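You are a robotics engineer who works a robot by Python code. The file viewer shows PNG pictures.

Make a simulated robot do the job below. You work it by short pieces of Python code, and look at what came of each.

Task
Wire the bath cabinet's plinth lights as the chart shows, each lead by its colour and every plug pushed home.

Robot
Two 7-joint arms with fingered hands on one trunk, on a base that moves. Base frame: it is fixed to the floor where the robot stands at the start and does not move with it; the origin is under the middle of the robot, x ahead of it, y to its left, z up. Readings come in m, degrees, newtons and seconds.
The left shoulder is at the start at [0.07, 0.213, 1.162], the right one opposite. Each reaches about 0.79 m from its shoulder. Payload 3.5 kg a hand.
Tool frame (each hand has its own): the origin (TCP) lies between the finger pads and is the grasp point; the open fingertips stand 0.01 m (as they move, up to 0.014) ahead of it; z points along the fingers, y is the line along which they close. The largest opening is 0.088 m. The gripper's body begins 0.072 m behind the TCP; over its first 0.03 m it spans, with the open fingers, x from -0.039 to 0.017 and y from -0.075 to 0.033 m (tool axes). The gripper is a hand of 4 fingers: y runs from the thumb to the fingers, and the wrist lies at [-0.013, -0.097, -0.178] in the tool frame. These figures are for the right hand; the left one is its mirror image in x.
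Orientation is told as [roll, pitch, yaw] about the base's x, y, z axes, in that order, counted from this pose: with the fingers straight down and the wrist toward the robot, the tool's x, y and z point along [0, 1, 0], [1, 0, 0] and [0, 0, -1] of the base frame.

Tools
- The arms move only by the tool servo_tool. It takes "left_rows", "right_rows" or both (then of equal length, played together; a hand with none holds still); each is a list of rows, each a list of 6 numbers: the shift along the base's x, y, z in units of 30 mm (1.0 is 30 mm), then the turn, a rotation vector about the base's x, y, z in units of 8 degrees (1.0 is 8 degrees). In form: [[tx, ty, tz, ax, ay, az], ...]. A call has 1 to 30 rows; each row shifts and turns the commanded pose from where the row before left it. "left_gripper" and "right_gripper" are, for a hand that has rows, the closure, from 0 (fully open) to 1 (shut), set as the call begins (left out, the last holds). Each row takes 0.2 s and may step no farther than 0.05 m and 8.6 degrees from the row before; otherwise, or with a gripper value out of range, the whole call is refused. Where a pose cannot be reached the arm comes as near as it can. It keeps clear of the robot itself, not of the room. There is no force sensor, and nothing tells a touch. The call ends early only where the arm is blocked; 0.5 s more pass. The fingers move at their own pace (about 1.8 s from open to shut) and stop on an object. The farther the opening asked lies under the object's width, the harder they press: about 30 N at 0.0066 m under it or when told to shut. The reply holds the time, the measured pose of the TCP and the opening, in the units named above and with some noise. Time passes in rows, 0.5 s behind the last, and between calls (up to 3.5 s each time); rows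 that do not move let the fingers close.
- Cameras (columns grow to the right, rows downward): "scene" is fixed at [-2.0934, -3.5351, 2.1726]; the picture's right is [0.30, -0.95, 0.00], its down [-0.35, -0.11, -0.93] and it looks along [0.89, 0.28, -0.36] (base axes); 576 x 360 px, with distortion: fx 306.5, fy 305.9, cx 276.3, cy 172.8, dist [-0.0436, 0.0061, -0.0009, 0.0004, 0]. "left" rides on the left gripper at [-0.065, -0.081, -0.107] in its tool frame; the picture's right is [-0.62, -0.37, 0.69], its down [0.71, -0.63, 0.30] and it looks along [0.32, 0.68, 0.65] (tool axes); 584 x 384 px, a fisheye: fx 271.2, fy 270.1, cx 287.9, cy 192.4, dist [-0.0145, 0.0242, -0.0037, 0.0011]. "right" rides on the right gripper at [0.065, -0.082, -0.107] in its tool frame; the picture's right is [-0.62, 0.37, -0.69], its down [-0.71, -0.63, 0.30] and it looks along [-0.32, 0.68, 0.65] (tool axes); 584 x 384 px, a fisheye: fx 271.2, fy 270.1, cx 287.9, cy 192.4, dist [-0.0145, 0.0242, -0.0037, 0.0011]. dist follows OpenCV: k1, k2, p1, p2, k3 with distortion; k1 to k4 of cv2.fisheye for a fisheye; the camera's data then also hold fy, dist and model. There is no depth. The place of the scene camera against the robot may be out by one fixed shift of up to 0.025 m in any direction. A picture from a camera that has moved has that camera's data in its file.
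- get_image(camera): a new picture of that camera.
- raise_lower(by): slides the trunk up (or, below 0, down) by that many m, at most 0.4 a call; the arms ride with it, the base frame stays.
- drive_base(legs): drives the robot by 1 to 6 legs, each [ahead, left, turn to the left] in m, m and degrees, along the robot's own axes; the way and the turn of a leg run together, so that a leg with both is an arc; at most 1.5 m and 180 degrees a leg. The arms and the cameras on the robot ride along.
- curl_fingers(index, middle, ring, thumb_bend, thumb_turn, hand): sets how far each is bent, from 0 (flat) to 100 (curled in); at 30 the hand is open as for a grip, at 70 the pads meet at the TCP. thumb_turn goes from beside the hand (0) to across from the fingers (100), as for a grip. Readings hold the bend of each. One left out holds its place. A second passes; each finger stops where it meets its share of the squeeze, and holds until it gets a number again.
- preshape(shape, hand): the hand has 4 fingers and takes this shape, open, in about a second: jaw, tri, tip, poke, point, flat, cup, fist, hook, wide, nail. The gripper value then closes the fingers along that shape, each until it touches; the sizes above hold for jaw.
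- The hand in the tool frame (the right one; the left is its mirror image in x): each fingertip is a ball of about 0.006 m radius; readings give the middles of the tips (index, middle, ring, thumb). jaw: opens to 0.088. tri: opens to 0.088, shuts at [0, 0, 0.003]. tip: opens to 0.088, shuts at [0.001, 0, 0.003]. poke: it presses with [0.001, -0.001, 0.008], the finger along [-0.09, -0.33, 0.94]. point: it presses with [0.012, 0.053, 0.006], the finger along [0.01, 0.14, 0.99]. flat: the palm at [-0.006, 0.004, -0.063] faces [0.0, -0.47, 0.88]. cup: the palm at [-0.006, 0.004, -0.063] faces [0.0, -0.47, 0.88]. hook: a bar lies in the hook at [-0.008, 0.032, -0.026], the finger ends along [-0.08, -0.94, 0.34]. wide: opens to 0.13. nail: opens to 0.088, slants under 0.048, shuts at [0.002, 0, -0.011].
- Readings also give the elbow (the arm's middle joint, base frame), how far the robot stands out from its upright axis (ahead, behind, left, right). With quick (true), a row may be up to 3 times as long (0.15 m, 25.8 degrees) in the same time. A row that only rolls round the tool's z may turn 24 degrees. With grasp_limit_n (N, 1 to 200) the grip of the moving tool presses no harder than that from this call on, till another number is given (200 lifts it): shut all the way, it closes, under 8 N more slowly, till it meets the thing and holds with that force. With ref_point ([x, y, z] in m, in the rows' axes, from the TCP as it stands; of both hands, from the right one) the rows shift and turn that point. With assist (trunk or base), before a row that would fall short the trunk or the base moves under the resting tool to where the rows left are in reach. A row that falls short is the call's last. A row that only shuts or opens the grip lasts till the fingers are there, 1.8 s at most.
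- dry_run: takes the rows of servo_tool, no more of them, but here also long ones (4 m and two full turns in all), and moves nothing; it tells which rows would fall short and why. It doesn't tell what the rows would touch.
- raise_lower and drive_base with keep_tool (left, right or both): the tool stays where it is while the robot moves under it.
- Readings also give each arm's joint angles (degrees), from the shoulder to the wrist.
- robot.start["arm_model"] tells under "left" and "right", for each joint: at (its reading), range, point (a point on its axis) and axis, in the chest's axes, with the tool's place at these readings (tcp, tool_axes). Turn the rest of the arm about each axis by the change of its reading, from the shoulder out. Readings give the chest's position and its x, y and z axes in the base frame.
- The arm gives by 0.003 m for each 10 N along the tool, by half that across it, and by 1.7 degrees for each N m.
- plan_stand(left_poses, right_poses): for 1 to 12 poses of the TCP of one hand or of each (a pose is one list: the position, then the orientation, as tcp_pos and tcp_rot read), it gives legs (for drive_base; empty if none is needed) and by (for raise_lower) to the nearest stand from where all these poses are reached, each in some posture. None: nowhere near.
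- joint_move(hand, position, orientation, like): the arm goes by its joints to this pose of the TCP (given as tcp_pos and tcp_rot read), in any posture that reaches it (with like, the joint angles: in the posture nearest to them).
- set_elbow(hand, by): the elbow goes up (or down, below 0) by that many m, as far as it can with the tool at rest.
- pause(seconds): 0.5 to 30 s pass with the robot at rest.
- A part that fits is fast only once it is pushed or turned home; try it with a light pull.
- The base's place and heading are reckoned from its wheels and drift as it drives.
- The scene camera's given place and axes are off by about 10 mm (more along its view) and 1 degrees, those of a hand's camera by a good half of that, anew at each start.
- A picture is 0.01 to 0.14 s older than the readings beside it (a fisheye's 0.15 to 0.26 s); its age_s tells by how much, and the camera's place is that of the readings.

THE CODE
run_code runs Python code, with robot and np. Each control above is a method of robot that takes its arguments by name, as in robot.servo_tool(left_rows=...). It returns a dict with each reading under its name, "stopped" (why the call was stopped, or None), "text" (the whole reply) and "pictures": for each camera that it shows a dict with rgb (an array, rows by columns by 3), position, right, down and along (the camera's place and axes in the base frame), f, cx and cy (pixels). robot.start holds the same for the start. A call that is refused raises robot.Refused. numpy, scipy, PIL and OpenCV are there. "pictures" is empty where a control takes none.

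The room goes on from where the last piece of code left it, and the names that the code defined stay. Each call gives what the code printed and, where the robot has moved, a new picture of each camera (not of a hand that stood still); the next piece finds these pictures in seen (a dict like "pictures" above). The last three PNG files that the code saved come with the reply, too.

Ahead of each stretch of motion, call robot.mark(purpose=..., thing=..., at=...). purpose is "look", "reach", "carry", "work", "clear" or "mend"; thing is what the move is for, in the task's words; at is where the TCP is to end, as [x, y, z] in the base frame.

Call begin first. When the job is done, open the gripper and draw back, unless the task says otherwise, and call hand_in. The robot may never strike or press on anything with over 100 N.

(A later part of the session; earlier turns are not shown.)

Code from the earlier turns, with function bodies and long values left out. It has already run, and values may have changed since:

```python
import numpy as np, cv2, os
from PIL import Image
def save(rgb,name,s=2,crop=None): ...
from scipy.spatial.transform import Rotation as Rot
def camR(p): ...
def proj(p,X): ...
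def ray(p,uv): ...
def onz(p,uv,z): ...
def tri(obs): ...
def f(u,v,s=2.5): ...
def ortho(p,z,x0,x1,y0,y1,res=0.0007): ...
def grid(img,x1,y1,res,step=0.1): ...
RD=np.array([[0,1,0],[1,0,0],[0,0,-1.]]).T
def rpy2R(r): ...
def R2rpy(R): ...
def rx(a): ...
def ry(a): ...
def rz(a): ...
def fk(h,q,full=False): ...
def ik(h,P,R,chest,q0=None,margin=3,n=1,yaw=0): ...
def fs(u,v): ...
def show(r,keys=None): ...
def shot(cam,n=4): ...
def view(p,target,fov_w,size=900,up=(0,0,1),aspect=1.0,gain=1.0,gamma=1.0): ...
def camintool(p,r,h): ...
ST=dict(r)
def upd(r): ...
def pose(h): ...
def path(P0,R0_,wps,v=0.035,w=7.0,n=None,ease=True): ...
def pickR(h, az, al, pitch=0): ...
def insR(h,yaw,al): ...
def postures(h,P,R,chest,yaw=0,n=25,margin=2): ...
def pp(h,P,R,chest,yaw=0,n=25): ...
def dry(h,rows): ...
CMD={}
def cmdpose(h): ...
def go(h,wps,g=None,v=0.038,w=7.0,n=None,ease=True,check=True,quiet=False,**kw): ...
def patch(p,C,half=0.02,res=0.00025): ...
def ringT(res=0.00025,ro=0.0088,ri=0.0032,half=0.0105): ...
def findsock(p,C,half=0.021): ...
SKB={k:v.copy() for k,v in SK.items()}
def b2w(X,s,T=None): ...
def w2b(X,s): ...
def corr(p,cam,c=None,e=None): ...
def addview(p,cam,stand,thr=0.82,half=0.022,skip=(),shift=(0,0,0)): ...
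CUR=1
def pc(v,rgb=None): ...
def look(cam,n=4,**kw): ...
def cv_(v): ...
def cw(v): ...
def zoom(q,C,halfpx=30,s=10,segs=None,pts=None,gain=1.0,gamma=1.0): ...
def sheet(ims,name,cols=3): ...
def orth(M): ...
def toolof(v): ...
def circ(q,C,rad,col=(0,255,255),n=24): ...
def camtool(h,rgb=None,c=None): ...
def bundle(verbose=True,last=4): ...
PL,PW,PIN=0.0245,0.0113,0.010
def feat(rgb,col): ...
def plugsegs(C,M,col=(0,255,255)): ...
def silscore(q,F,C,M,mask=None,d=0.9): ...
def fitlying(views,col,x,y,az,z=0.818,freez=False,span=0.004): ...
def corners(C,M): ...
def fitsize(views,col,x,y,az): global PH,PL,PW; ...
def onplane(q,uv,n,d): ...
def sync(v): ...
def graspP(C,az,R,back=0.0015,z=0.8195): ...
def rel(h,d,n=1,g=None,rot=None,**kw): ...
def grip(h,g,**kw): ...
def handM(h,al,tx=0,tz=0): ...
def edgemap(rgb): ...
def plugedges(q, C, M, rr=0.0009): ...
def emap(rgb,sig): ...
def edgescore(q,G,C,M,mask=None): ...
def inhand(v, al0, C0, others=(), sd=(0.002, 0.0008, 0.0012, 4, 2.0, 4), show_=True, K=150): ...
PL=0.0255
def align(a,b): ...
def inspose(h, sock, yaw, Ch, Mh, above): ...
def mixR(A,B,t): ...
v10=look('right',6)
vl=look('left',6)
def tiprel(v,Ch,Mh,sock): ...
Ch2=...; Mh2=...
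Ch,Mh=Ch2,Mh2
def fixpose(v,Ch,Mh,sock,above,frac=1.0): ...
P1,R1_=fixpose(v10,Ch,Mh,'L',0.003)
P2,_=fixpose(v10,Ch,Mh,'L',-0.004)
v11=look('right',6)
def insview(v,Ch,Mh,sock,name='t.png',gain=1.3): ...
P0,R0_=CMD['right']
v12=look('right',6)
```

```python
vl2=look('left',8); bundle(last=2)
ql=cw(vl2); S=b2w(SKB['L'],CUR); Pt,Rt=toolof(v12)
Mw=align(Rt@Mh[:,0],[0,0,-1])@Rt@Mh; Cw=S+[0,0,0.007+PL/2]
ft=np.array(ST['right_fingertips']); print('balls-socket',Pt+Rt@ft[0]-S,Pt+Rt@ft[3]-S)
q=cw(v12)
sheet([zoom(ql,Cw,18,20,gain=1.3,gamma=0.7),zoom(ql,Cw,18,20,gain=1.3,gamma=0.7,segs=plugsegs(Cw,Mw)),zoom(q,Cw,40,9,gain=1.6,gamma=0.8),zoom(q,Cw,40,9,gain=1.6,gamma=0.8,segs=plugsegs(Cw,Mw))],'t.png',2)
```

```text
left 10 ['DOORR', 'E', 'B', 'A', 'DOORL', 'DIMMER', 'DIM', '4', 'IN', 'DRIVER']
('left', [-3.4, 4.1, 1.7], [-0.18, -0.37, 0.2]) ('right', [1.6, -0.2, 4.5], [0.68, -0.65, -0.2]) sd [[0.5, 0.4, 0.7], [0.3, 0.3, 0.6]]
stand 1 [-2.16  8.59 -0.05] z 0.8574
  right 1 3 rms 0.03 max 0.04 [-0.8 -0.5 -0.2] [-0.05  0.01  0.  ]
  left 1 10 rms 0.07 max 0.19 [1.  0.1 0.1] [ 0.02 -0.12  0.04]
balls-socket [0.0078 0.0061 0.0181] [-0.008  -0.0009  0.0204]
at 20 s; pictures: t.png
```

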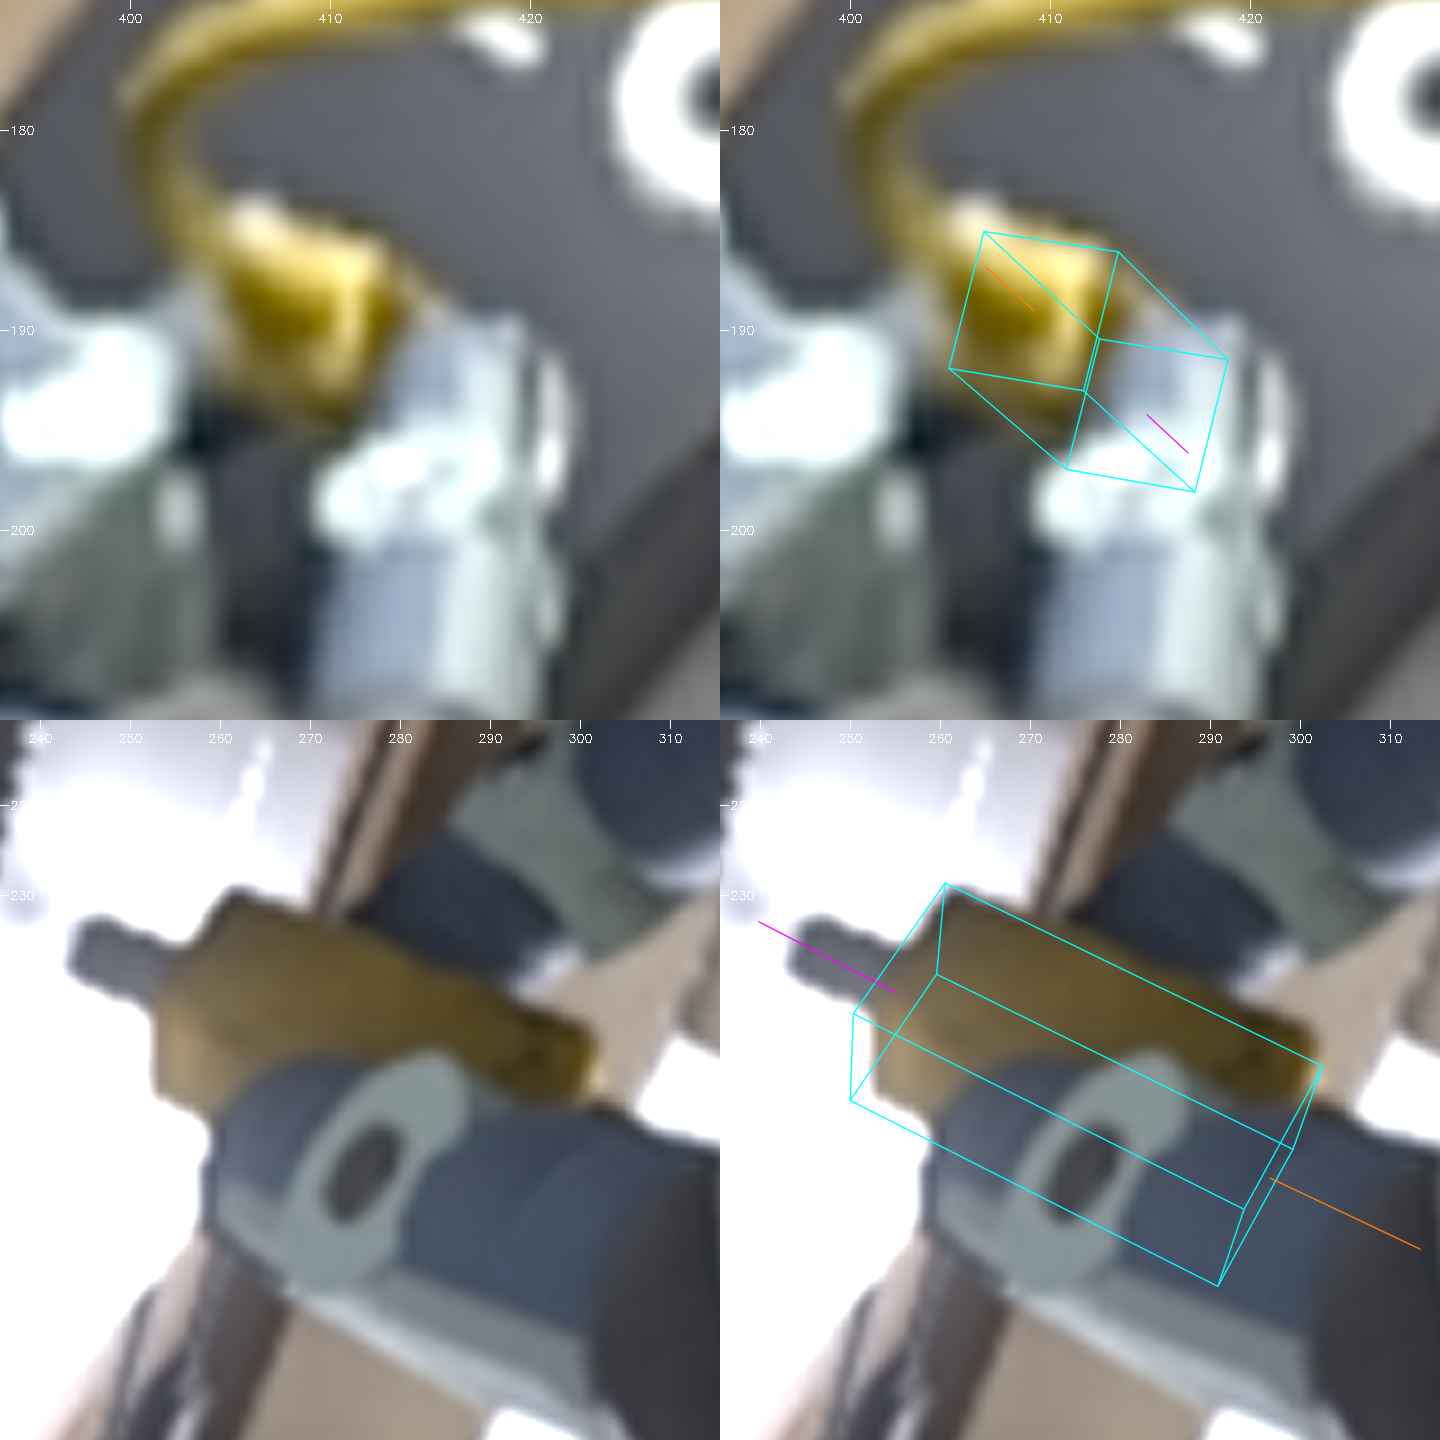

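```python
P0,R0_=CMD['right']
r=go('right',[(P0+[-0.0014,-0.0004,0.002],R0_),(P0+[-0.0014,-0.0004,-0.002],R0_)],n=4,ease=False)
v13=look('right',6); vl3=look('left',6); bundle(last=2,verbose=False); print(ST['right_fingertips'])
tiprel(v13,Ch,Mh,'L'); print(toolof(v13)[0]-CMD['right'][0])
ql=cw(vl3); q=cw(v13)
sheet([zoom(ql,Cw,18,20,gain=1.3,gamma=0.7),zoom(ql,Cw,18,20,gain=1.3,gamma=0.7,segs=plugsegs(Cw,Mw)),zoom(q,Cw,40,9,gain=1.6,gamma=0.8),zoom(q,Cw,40,9,gain=1.6,gamma=0.8,segs=plugsegs(Cw,Mw))],'t.png',2)
```

```text
right 4 rows; stopped None pos [ 0.7596 -0.4213  0.8784] err mm [3.1 1.6 3.8] rot err [ 0.1 -0.5  0.1] w 0.0044 q [93.9, -18.9, 44.9, 47.6, 56.7, 26.0, -64.6] chest z 1.162
right 3 ['3', '2', '1']
left 9 ['DOORR', 'E', 'B', 'A', 'DOORL', 'DIMMER', 'DIM', '4', 'DRIVER']
[[0.0011, 0.0085, 0.0044], [-0.0064, -0.0013, -0.0499], [-0.0205, -0.0025, -0.0558], [0.0015, -0.0096, 0.0007]]
tip - socket (mm) [ 0.2  0.2 -6. ] axis [ 0.01  0.   -1.  ]
[0.003  0.0007 0.0037]
at 21 s; pictures: scene, t.png
```

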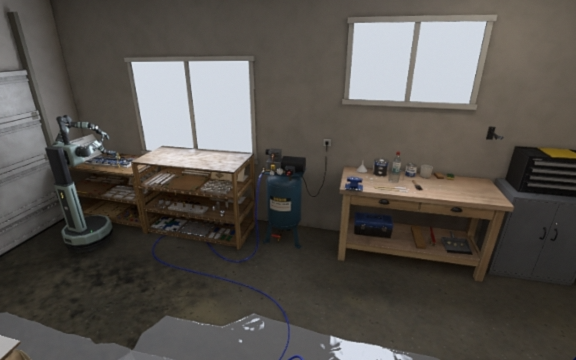

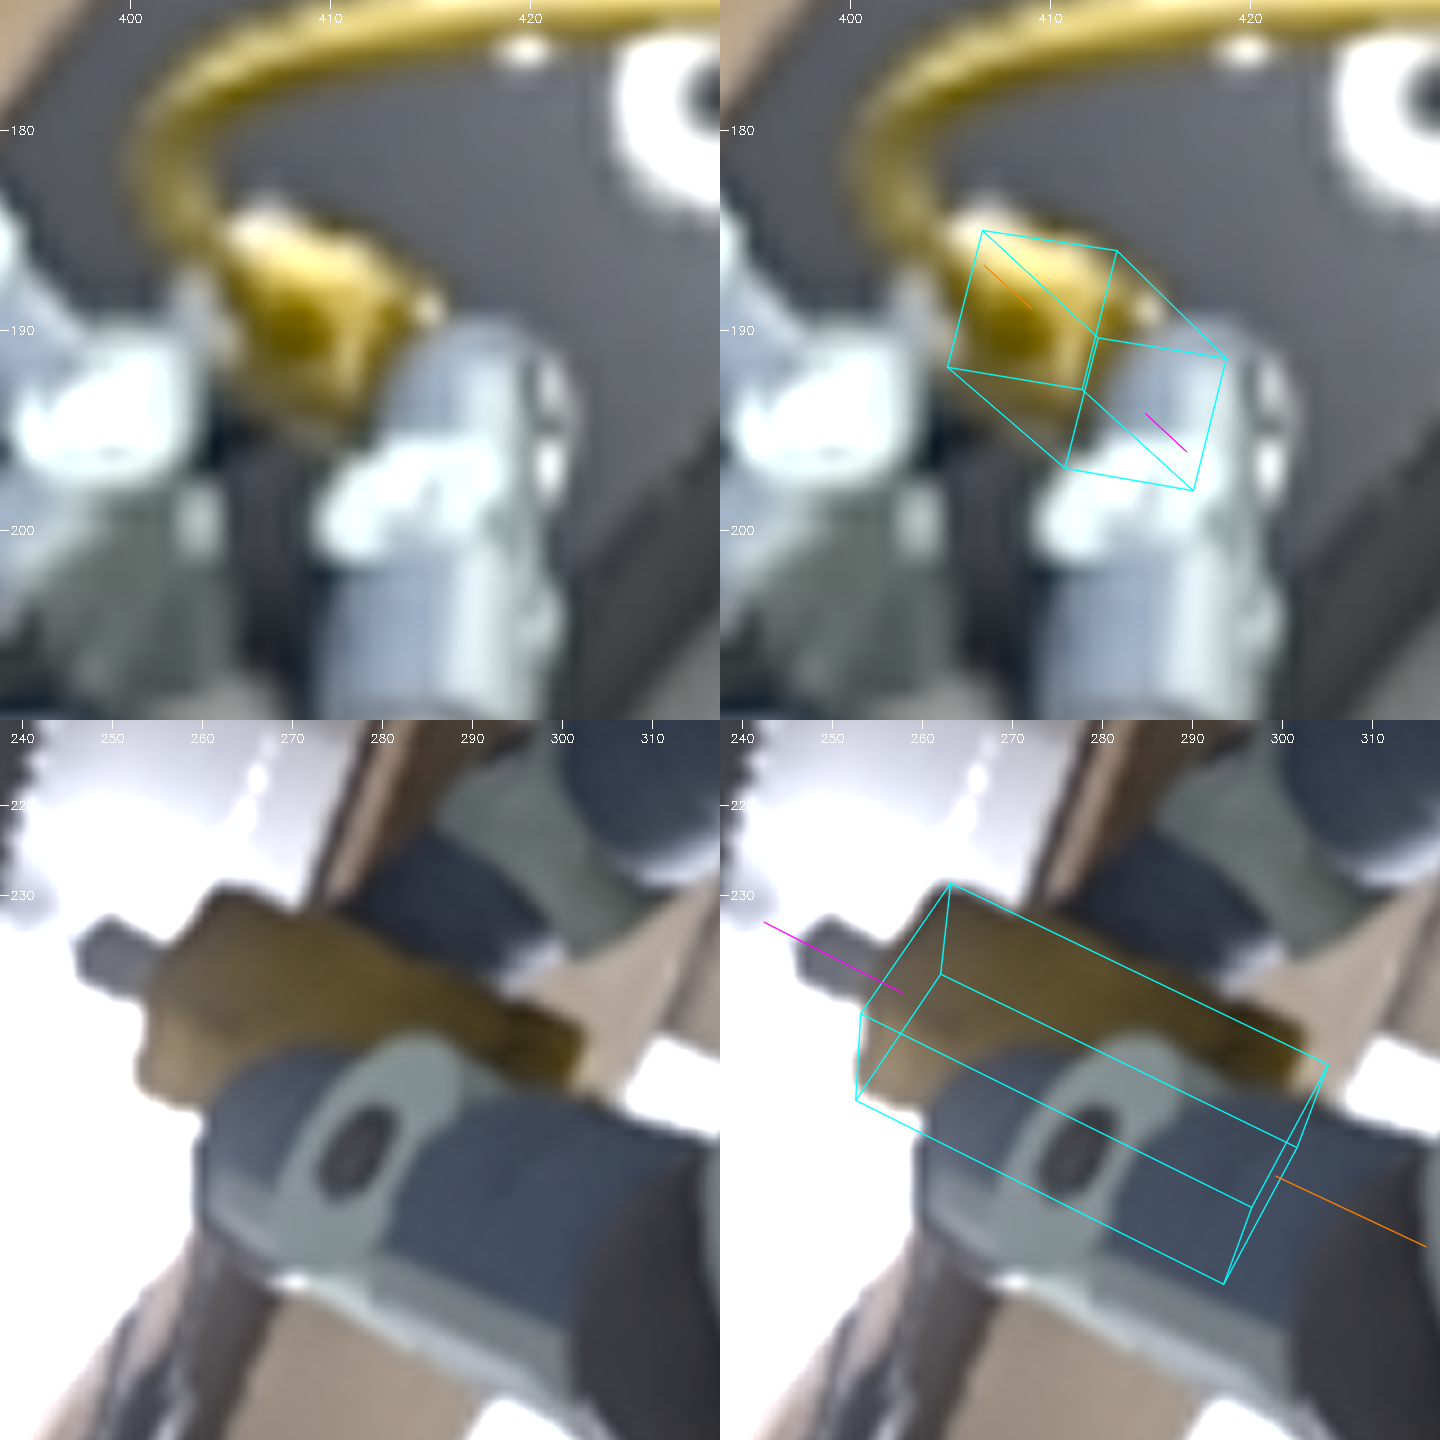

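```python
P0,R0_=CMD['right']
r=go('right',[(P0+[0.0015,0.0004,-0.001],R0_),(P0+[0.0015,0.0004,-0.006],R0_)],n=4,ease=False)
v14=look('right',6); bundle(last=2,verbose=False); print(ST['right_fingertips'])
tiprel(v14,Ch,Mh,'L'); print(toolof(v14)[0]-CMD['right'][0])
q=cw(v14); Cw=b2w(SKB['L'],CUR)+[0,0,PL/2]
sheet([zoom(q,Cw,40,9,gain=1.6,gamma=0.8),zoom(q,Cw,40,9,gain=1.6,gamma=0.8,segs=plugsegs(Cw,Mw))],'t.png',2)
```

```text
right 4 rows; stopped None pos [ 0.76   -0.4225  0.8768] err mm [ 2.  -0.   8.2] rot err [-0.1 -0.8 -0. ] w 0.004 q [91.9, -18.7, 46.9, 44.9, 56.2, 27.8, -67.9] chest z 1.163
right 3 ['3', '2', '1']
[[0.0011, 0.0085, 0.0044], [-0.0064, -0.0013, -0.0499], [-0.0205, -0.0025, -0.0558], [-0.0015, -0.0096, 0.0005]]
tip - socket (mm) [ 1.4  0.5 -8.3] axis [ 0.015 -0.001 -1.   ]
[0.0026 0.0008 0.0074]
at 22 s; pictures: scene, t.png
```

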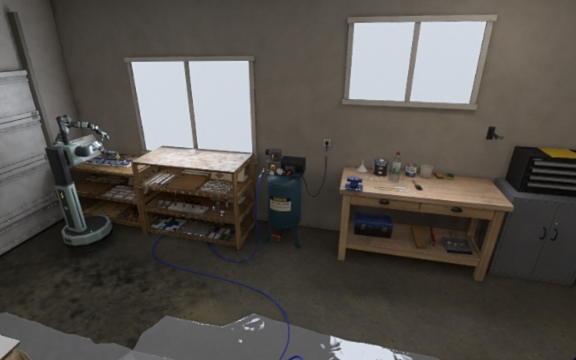

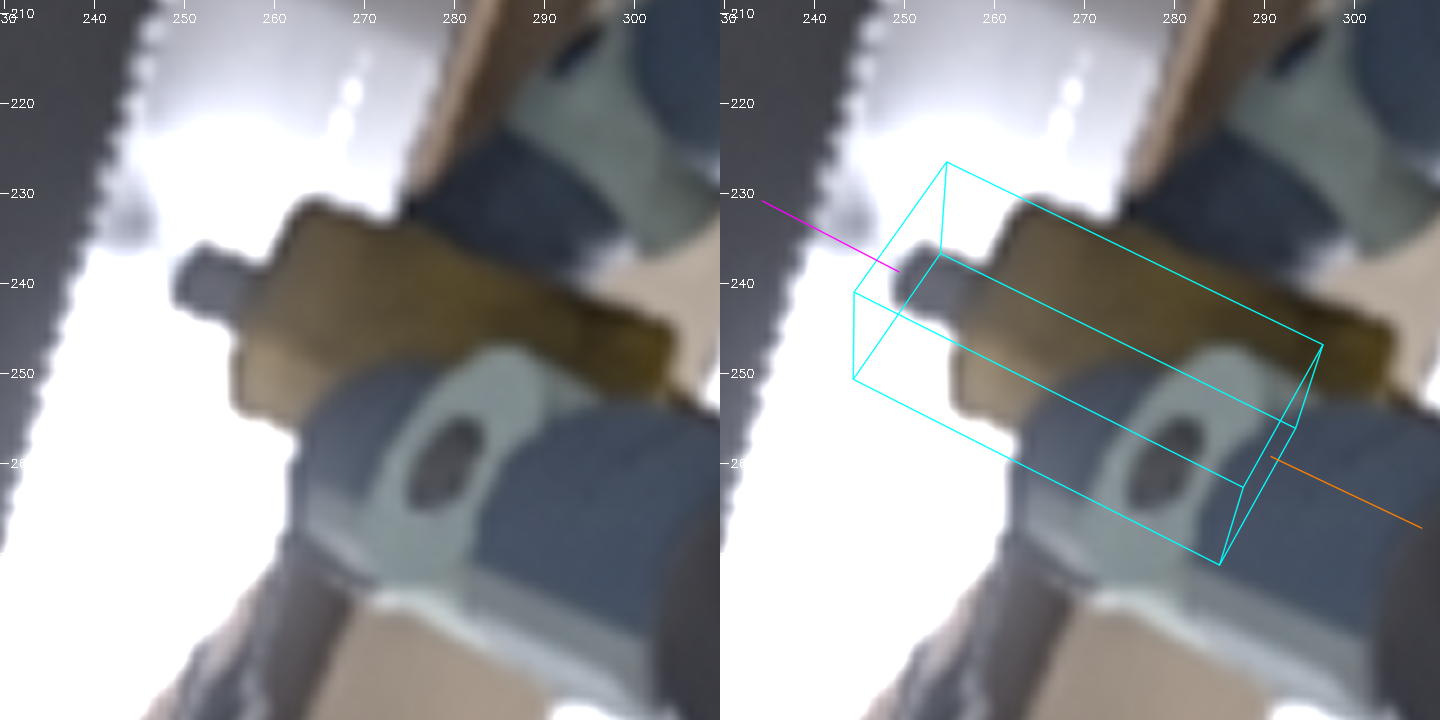

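```python
vl4=look('left',8,skip=('IN',)); bundle(last=1)
ql=cw(vl4); q=cw(v14); S=b2w(SKB['L'],CUR)
def standing(S,h,tx,ty,spin,Mw):
    # plug whose axis passes through the socket mouth; front face h above it; rear leaning tx,ty deg toward +x,+y
    a=-np.array([np.tan(np.radians(tx)),np.tan(np.radians(ty)),1]); a/=np.linalg.norm(a)
    M=align(Mw[:,0],a)@Mw@rx(spin); return S-a*(h+PL/2),M
C1,M1=standing(S,0.0058,0,6,-8,Mw)
sheet([zoom(ql,C1,18,20,gain=1.3,gamma=0.7),zoom(ql,C1,18,20,gain=1.3,gamma=0.7,segs=plugsegs(C1,M1),pts=[b2w(SKB['IN'],CUR)]),zoom(q,C1,40,9,gain=1.6,gamma=0.8),zoom(q,C1,40,9,gain=1.6,gamma=0.8,segs=plugsegs(C1,M1))],'t.png',2)
Pt,Rt=toolof(v14); ft=np.array(ST['right_fingertips']); print('balls-socket',Pt+Rt@ft[0]-S,Pt+Rt@ft[3]-S,'cam',q['position'])
```

```text
left 9 ['DOORR', 'E', 'B', 'A', 'DOORL', 'DIMMER', 'DIM', '4', 'DRIVER']
('left', [-3.5, 4.0, 1.8], [-0.17, -0.39, 0.2]) ('right', [1.5, -0.2, 4.3], [0.68, -0.65, -0.2]) sd [[0.5, 0.4, 0.7], [0.3, 0.3, 0.6]]
stand 1 [-2.32  8.5  -0.04] z 0.8575
  left 1 9 rms 0.03 max 0.07 [ 0.6 -0.1  0.3] [ 0.01 -0.03  0.02]
balls-socket [0.0086 0.0061 0.0144] [-0.0076 -0.0014  0.0197] cam [ 0.633  -0.3544  0.8955]
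at 22 s; pictures: t.png
```

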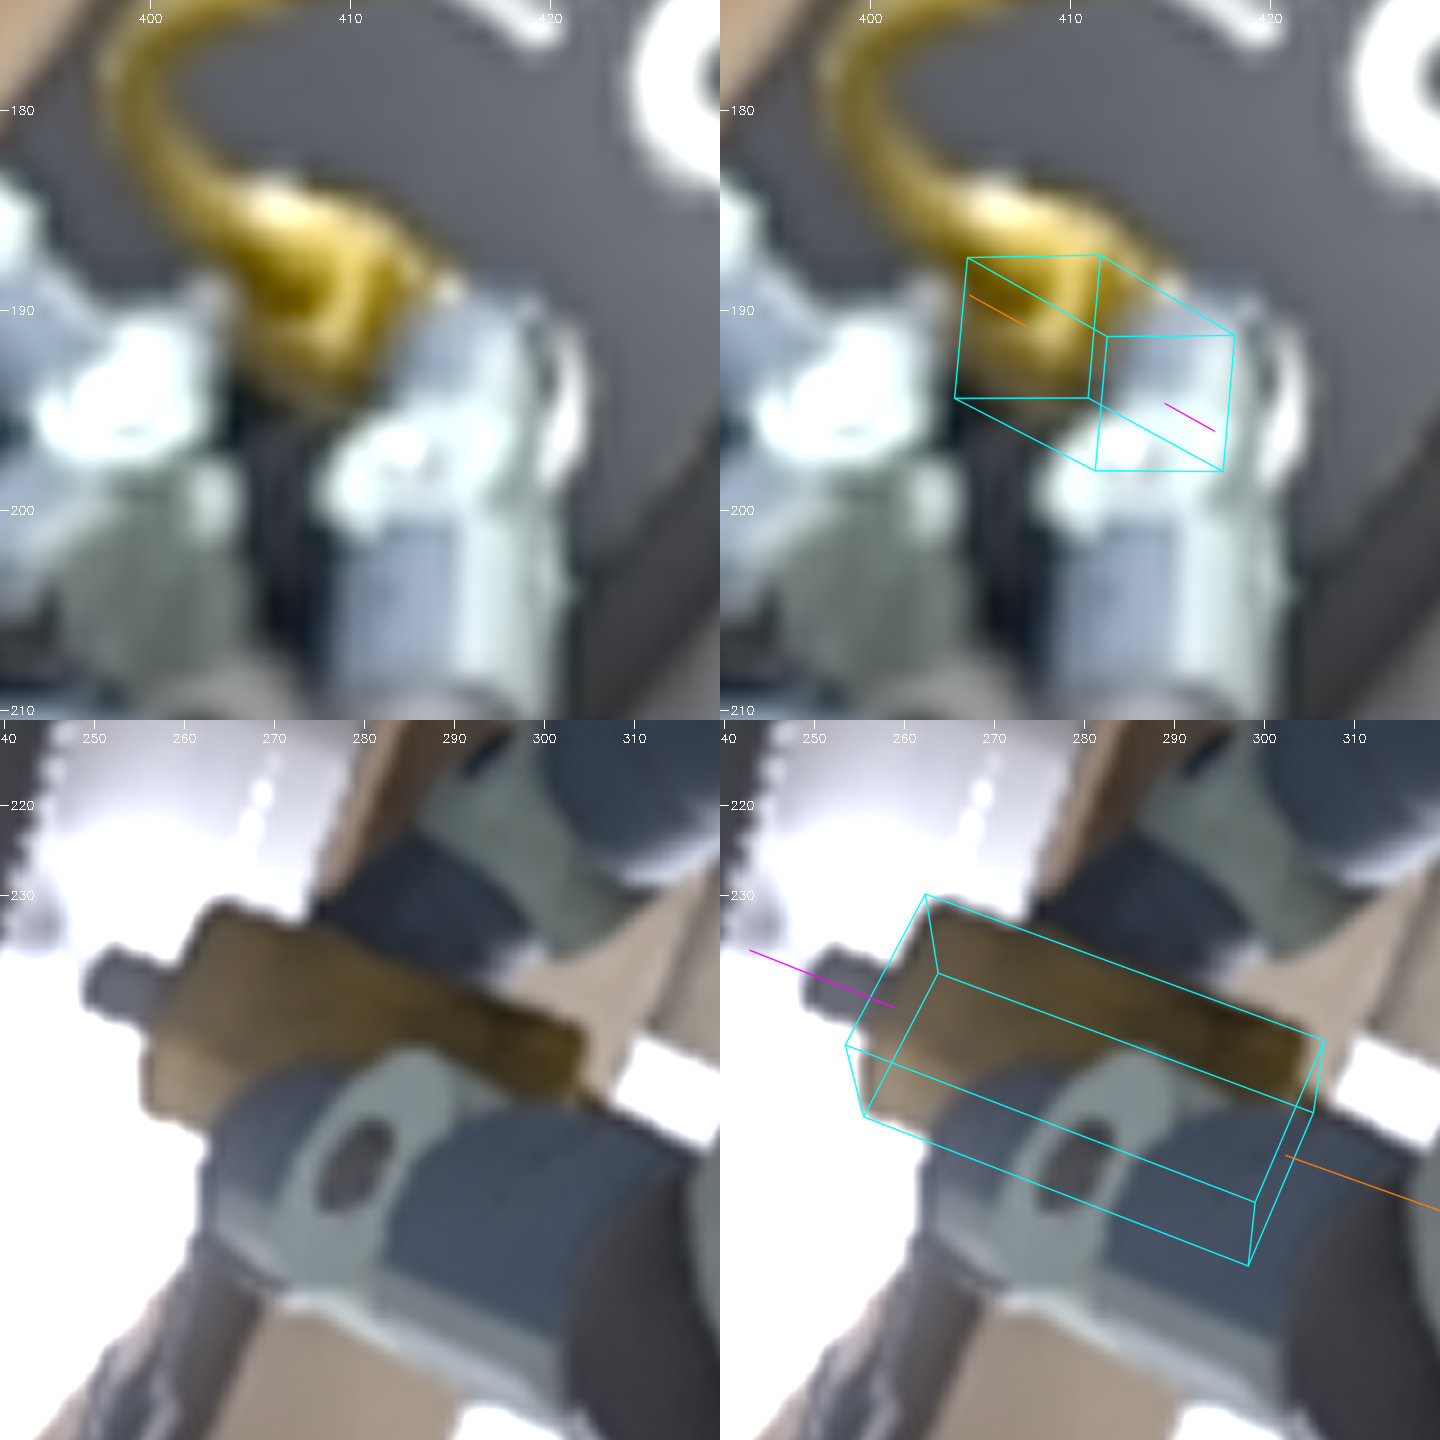

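```python
def about(h,pivot,rotvec_deg,d=(0,0,0)):
    P0,R0_=cmdpose(h); A=Rot.from_rotvec(np.radians(rotvec_deg)).as_matrix()
    return np.array(pivot)+A@(P0-pivot)+d,A@R0_
u=np.array([0.85,0.53,0]); piv=S+(CMD['right'][0]-toolof(v14)[0])
r=go('right',[about('right',piv,4*np.cross([0,0,1],-u),-u*0.0017)],n=3,ease=False)
v15=look('right',6); vl5=look('left',6,skip=('IN',)); bundle(verbose=False); print(ST['right_fingertips'])
print(toolof(v15)[0]-CMD['right'][0])
Pt,Rt=toolof(v15); ft=np.array(ST['right_fingertips']); print('balls-socket',Pt+Rt@ft[0]-S,Pt+Rt@ft[3]-S,'cam',cw(v15)['position'])
ql=cw(vl5); q=cw(v15); C1,M1=standing(S,0.0,0,0,0,Mw)
sheet([zoom(ql,C1,18,20,gain=1.3,gamma=0.7),zoom(ql,C1,18,20,gain=1.3,gamma=0.7,segs=plugsegs(C1,M1)),zoom(q,C1,40,9,gain=1.6,gamma=0.8),zoom(q,C1,40,9,gain=1.6,gamma=0.8,segs=plugsegs(C1,M1))],'t.png',2)
```

```text
right 3 rows; stopped None pos [ 0.7572 -0.4237  0.8714] err mm [1.7 0.3 2.7] rot err [-0.  -0.7 -0.1] w 0.0044 q [92.9, -16.4, 46.9, 51.7, 55.7, 33.3, -62.2] chest z 1.1636
right 3 ['3', '2', '1']
left 11 ['DOORR', 'E', 'D', 'B', 'A', 'DOORL', 'DIMMER', 'DIM', '4', '3', 'DRIVER']
[[0.0011, 0.0085, 0.0044], [-0.0064, -0.0013, -0.0499], [-0.0205, -0.0025, -0.0558], [0.0019, -0.0072, 0.001]]
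[0.0028 0.0006 0.0033]
balls-socket [0.0065 0.0045 0.0111] [-0.0087 -0.0006  0.0122] cam [ 0.6294 -0.357   0.8862]
at 23 s; pictures: scene, right, t.png
```

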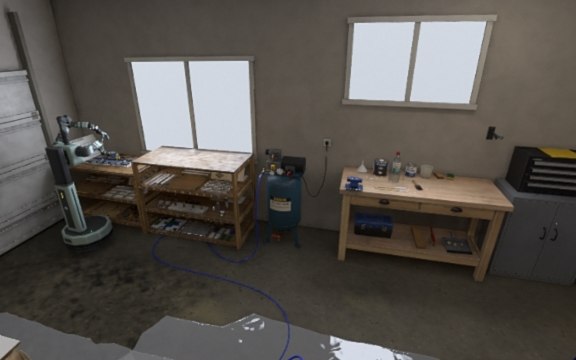

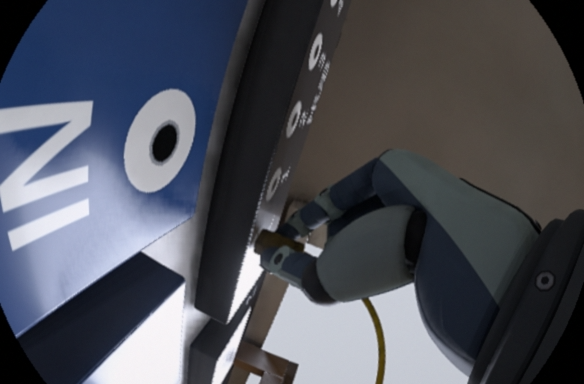

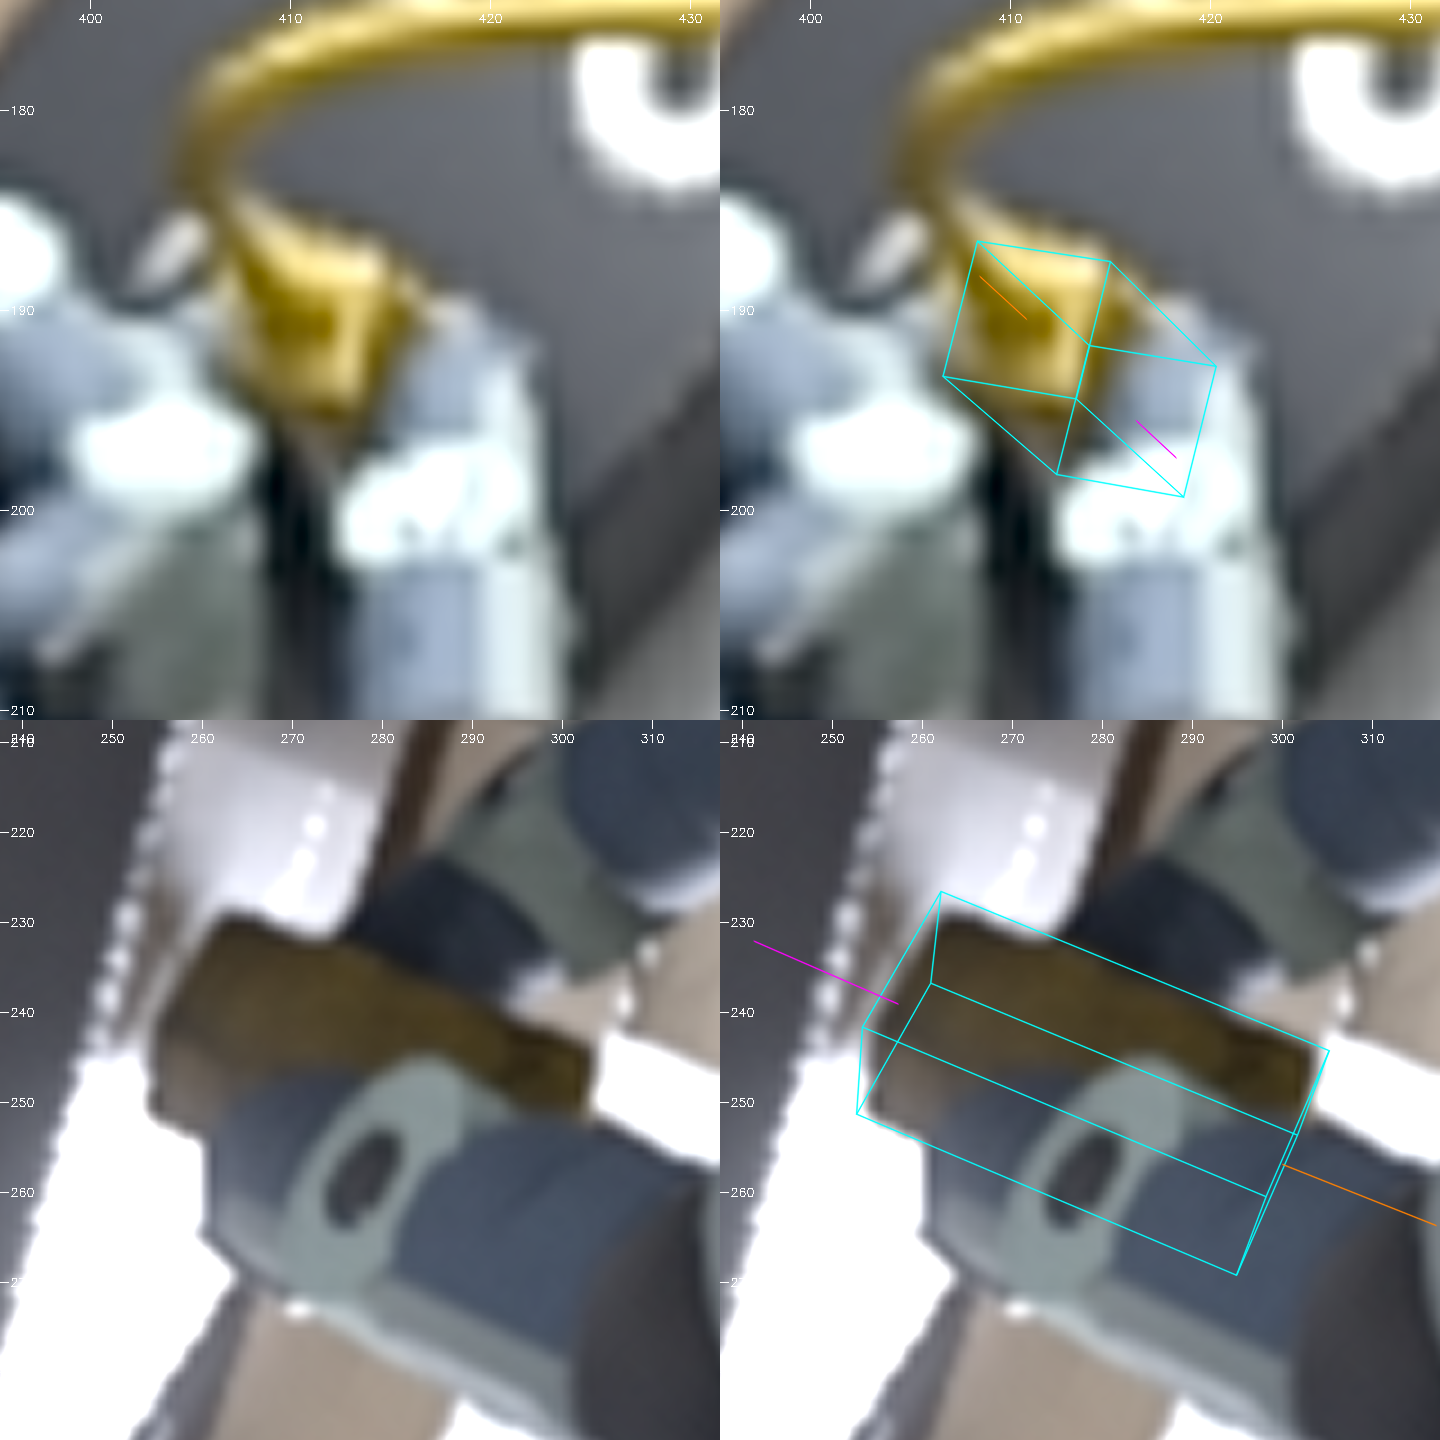

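```python
rel('right',[-0.001,0,-0.003],n=2)
v16=look('right',6); bundle(verbose=False); print(toolof(v16)[0]-CMD['right'][0],ST['right_fingertips'])
rel('right',[0.004,0.0005,0.009],n=3)
v17=look('right',6); bundle(verbose=False); print(toolof(v17)[0]-CMD['right'][0],ST['right_fingertips'])
S=b2w(SKB['L'],CUR); C1,M1=standing(S,0.0,0,0,0,Mw)
sheet([zoom(cw(v),C1,40,9,gain=1.8,gamma=0.7,segs=sg) for v in (v16,v17) for sg in (None,plugsegs(C1,M1))],'t.png',2)
```

```text
right 2 rows; stopped None pos [ 0.7572 -0.4238  0.8709] err mm [2.7 0.2 5.2] rot err [-0.1 -0.7 -0.1] w 0.0044 q [92.7, -16.5, 46.8, 51.4, 55.6, 33.4, -62.2] chest z 1.1637
right 4 ['CIN', '3', '2', '1']
[0.0036 0.0003 0.0064] [[0.0011, 0.0085, 0.0044], [-0.0064, -0.0013, -0.0499], [-0.0205, -0.0025, -0.0558], [0.0019, -0.0072, 0.001]]
right 3 rows; stopped None pos [ 0.759  -0.4247  0.875 ] err mm [ 0.5 -1.2  0.3] rot err [-0.2  0.  -0.1] w 0.0046 q [92.8, -15.9, 48.6, 51.1, 55.8, 33.3, -64.3] chest z 1.1617
right 3 ['3', '2', '1']
[ 0.0006 -0.0003 -0.001 ] [[0.0011, 0.0085, 0.0044], [-0.0064, -0.0013, -0.0499], [-0.0205, -0.0025, -0.0558], [0.0036, -0.0088, 0.0007]]
at 24 s; pictures: scene, t.png
```

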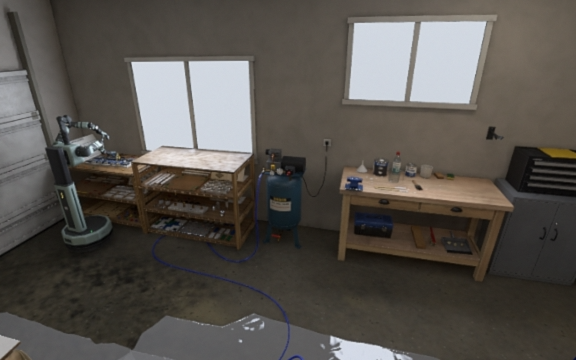

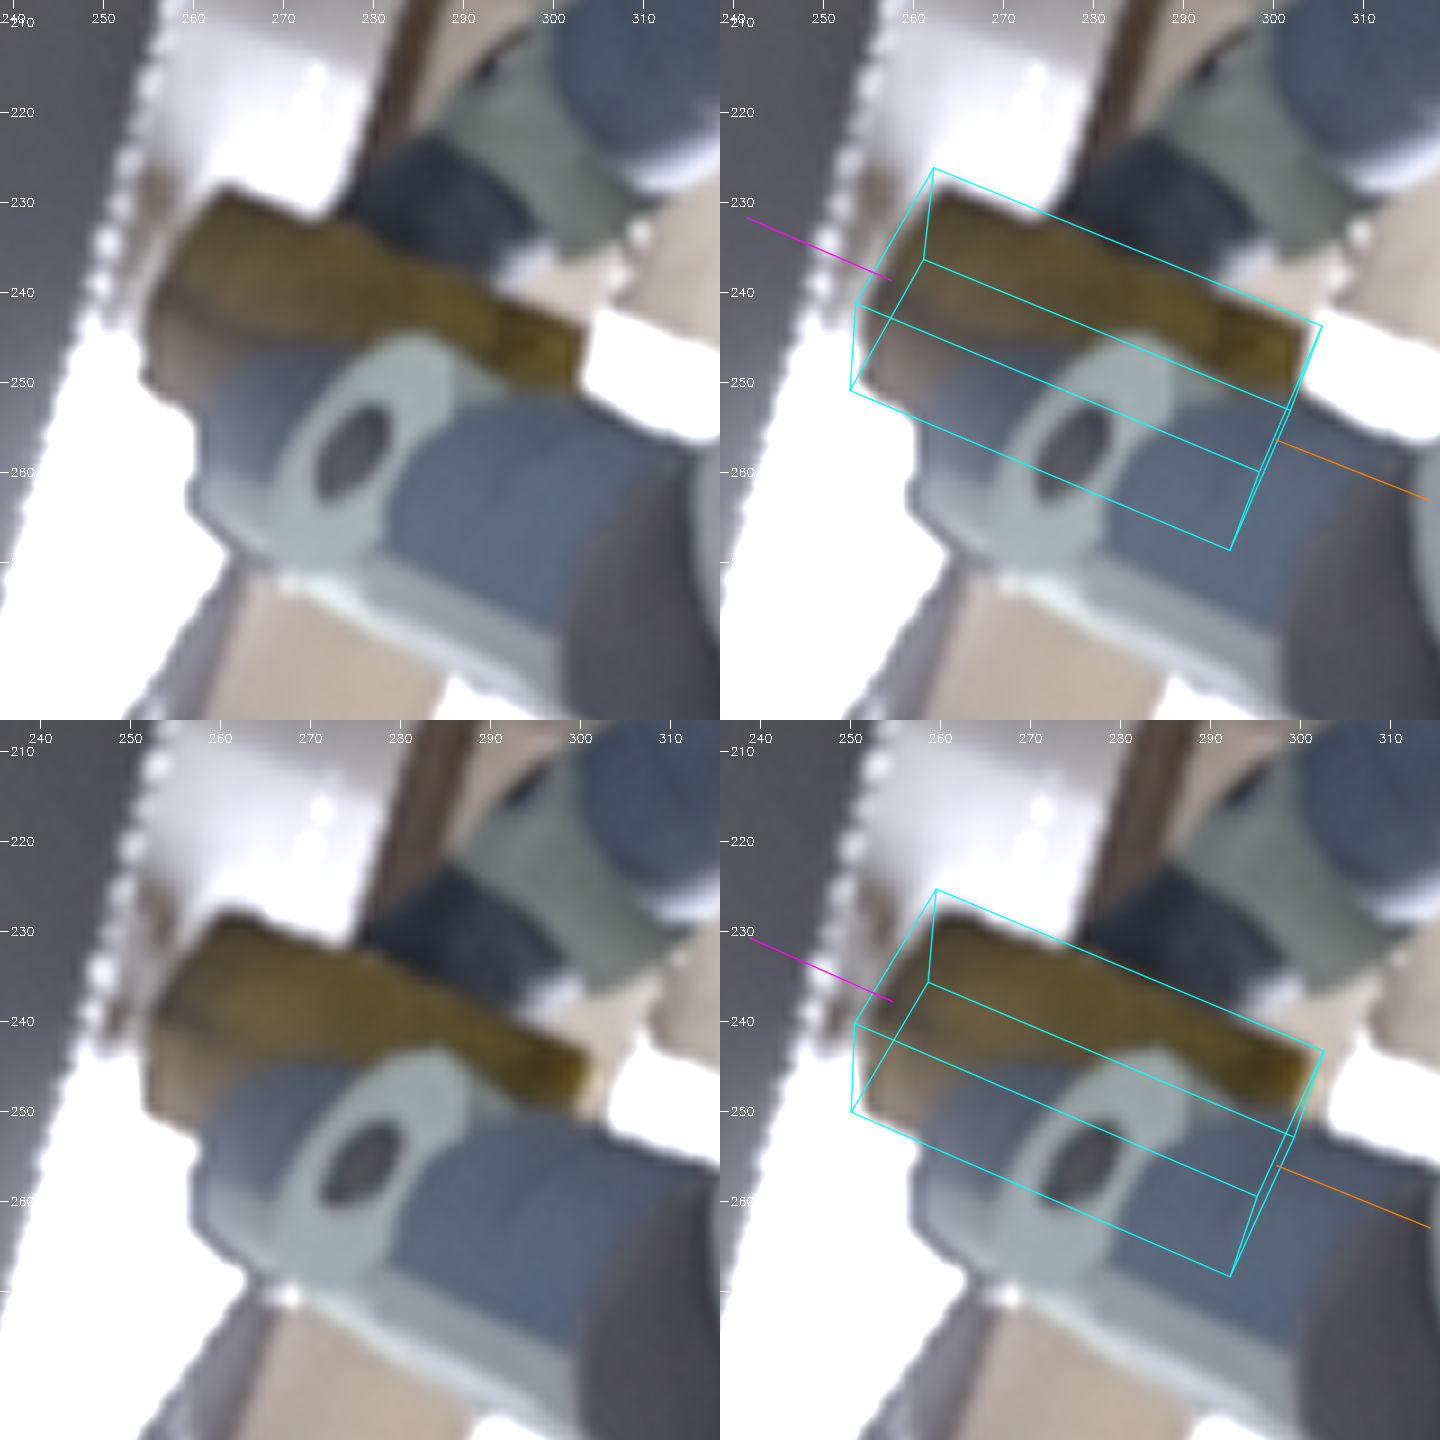

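```python
P0,R0_=CMD['right']; zt=R0_[:,2]
Rpark=rz(20)@rx(-10)@RD
for w2 in ([0.66,-0.42,0.965],[0.64,-0.44,0.96],[0.68,-0.45,0.975]):
    wps=[(P0-zt*0.035+[0,0,0.005],R0_),(w2,mixR(R0_,Rpark,0.15)),([0.60,-0.62,1.0],mixR(R0_,Rpark,0.6)),([0.52,-0.76,1.05],Rpark)]
    rows=[[0]*6]*2+path(P0,R0_,wps); print(len(rows),dry('right',rows))
```

```text
19 every row is in reach
19 every row is in reach
18 every row is in reach
at 24 s; pictures: scene
```

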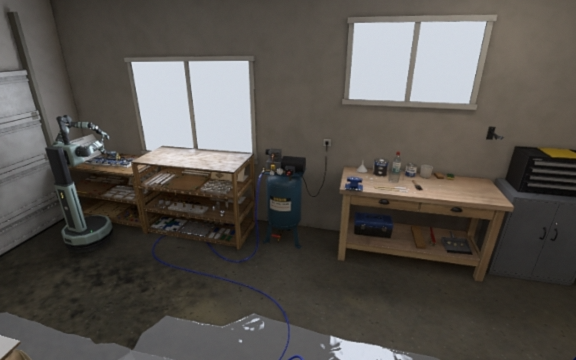

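```python
def gorows(h,rows,end,g=None,**kw):
    t=dry(h,rows)
    if 'every row' not in t: print('NOT MOVED:',t); return None
    a={h+'_rows':rows}
    if g is not None: a[h+'_gripper']=g
    r=upd(robot.servo_tool(**a,**kw)); CMD[h]=(np.array(end[0],float),end[1]); P1,R1_=pose(h)
    if r['stopped']: CMD.pop(h)
    print(h,len(rows),'rows; stopped',r['stopped'],'pos',P1,'err',np.round((P1-end[0])*1000,1),'w',r[h+'_width'],'q',r[h+'_joint angles'],'chest z',r['chest position'][2]); return r
robot.mark(purpose='clear',thing='yellow plug in hub socket L',at=[0.52,-0.76,1.13])
wps=[(P0-zt*0.035+[0,0,0.005],R0_),([0.68,-0.43,0.975],mixR(R0_,Rpark,0.15))]
gorows('right',[[0]*6]*3+path(P0,R0_,wps,v=0.03),wps[-1],g=0.72)
vr=look('right'); vl=look('left',skip=('IN',)); bundle(verbose=False)
save(vl['rgb'],'l.png',2.5); save(vr['rgb'],'r.png',2)
```

```text
right 10 rows; stopped None pos [ 0.6794 -0.4302  0.974 ] err [-0.6 -0.2 -1. ] w 0.0252 q [112.7, -5.8, 60.9, 86.4, 75.5, 30.1, -40.9] chest z 1.1615
right 8 ['COUT', 'CIN', 'B', 'A', '4', '3', '2', '1']
left 10 ['DOORR', 'E', 'D', 'B', 'A', 'DOORL', 'DIMMER', 'DIM', '4', 'DRIVER']
at 28 s; pictures: scene, right, l.png, r.png
```

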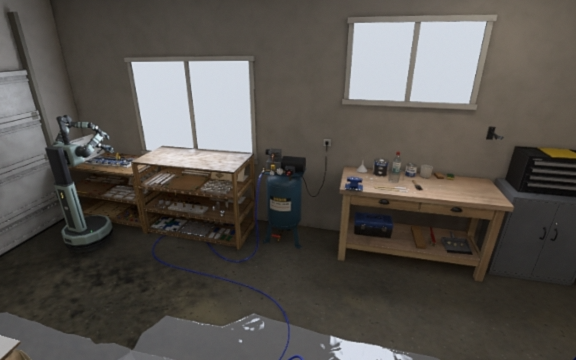

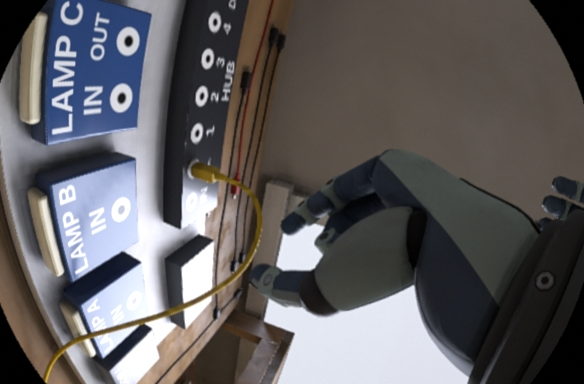

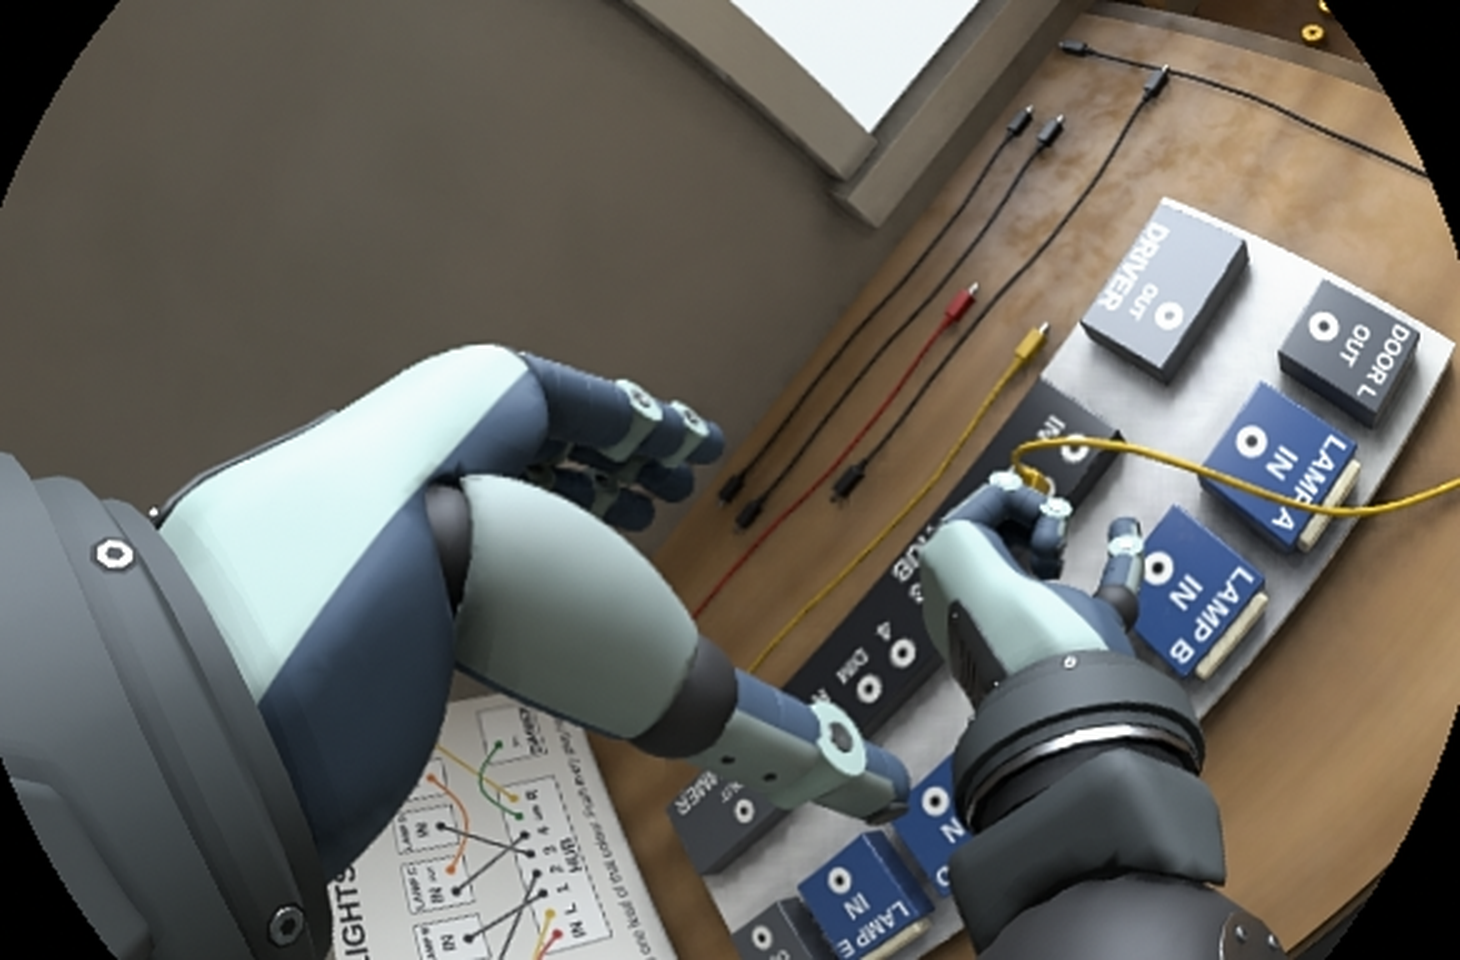

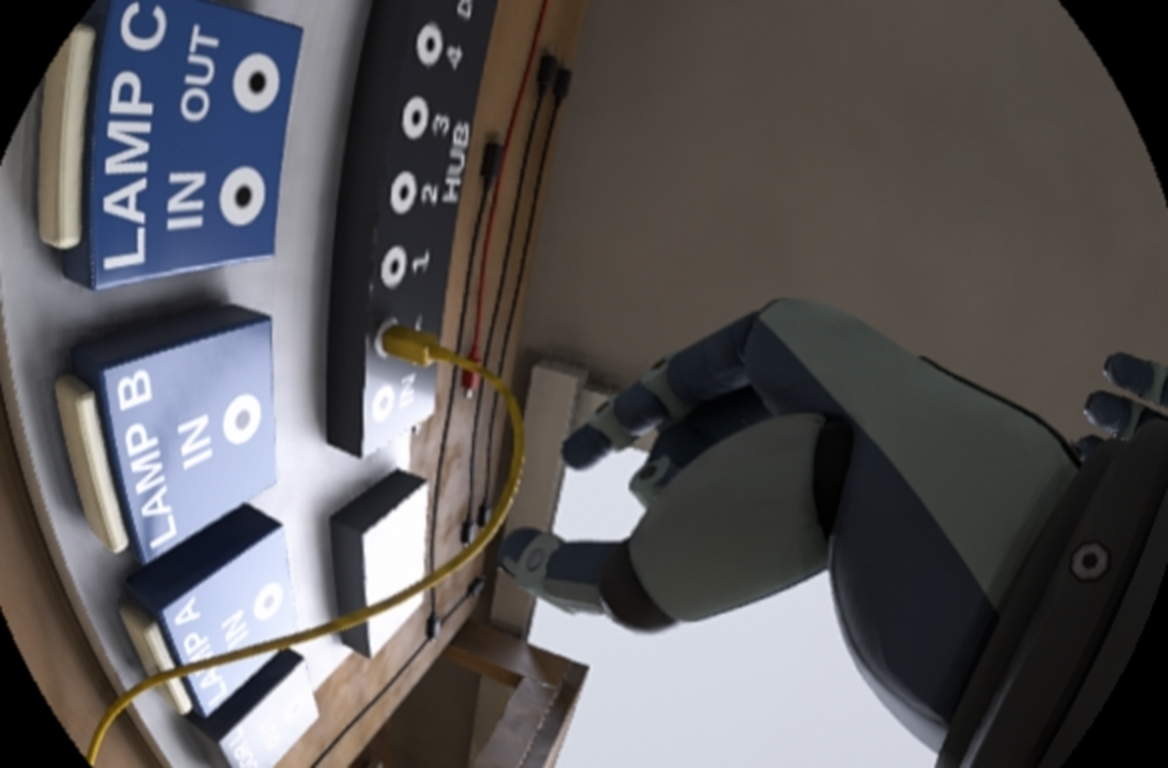

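```python
r=go('right',[([0.60,-0.62,1.04],mixR(R0_,Rpark,0.6)),([0.52,-0.76,1.12],Rpark)])
vr=look('right'); bundle(verbose=False)
def top(v,z=0.818,box=(0.40,1.08,-0.90,0.10),res=0.0008,name='o.png',gain=1.0):
    q=cw(v); q['rgb']=np.clip(q['rgb']*gain,0,255); x0,x1,y0,y1=box
    im=grid(ortho(q,z,x0,x1,y0,y1,res),x1,y1,res,0.05)
    if name: Image.fromarray(im).save(name)
    return im
top(vr,box=(0.42,1.08,-0.90,-0.25),res=0.0007);
```

```text
right 12 rows; stopped None pos [ 0.5214 -0.7608  1.1221] err mm [ 1.4 -0.8  2.1] rot err [0.2 0.1 0.2] w 0.0252 q [161.1, 75.0, 55.3, 115.8, 81.2, -10.2, -73.6] chest z 1.1603
right 6 ['B', 'A', 'DOORL', '1', 'IN', 'DRIVER']
at 31 s; pictures: scene, right, o.png
```

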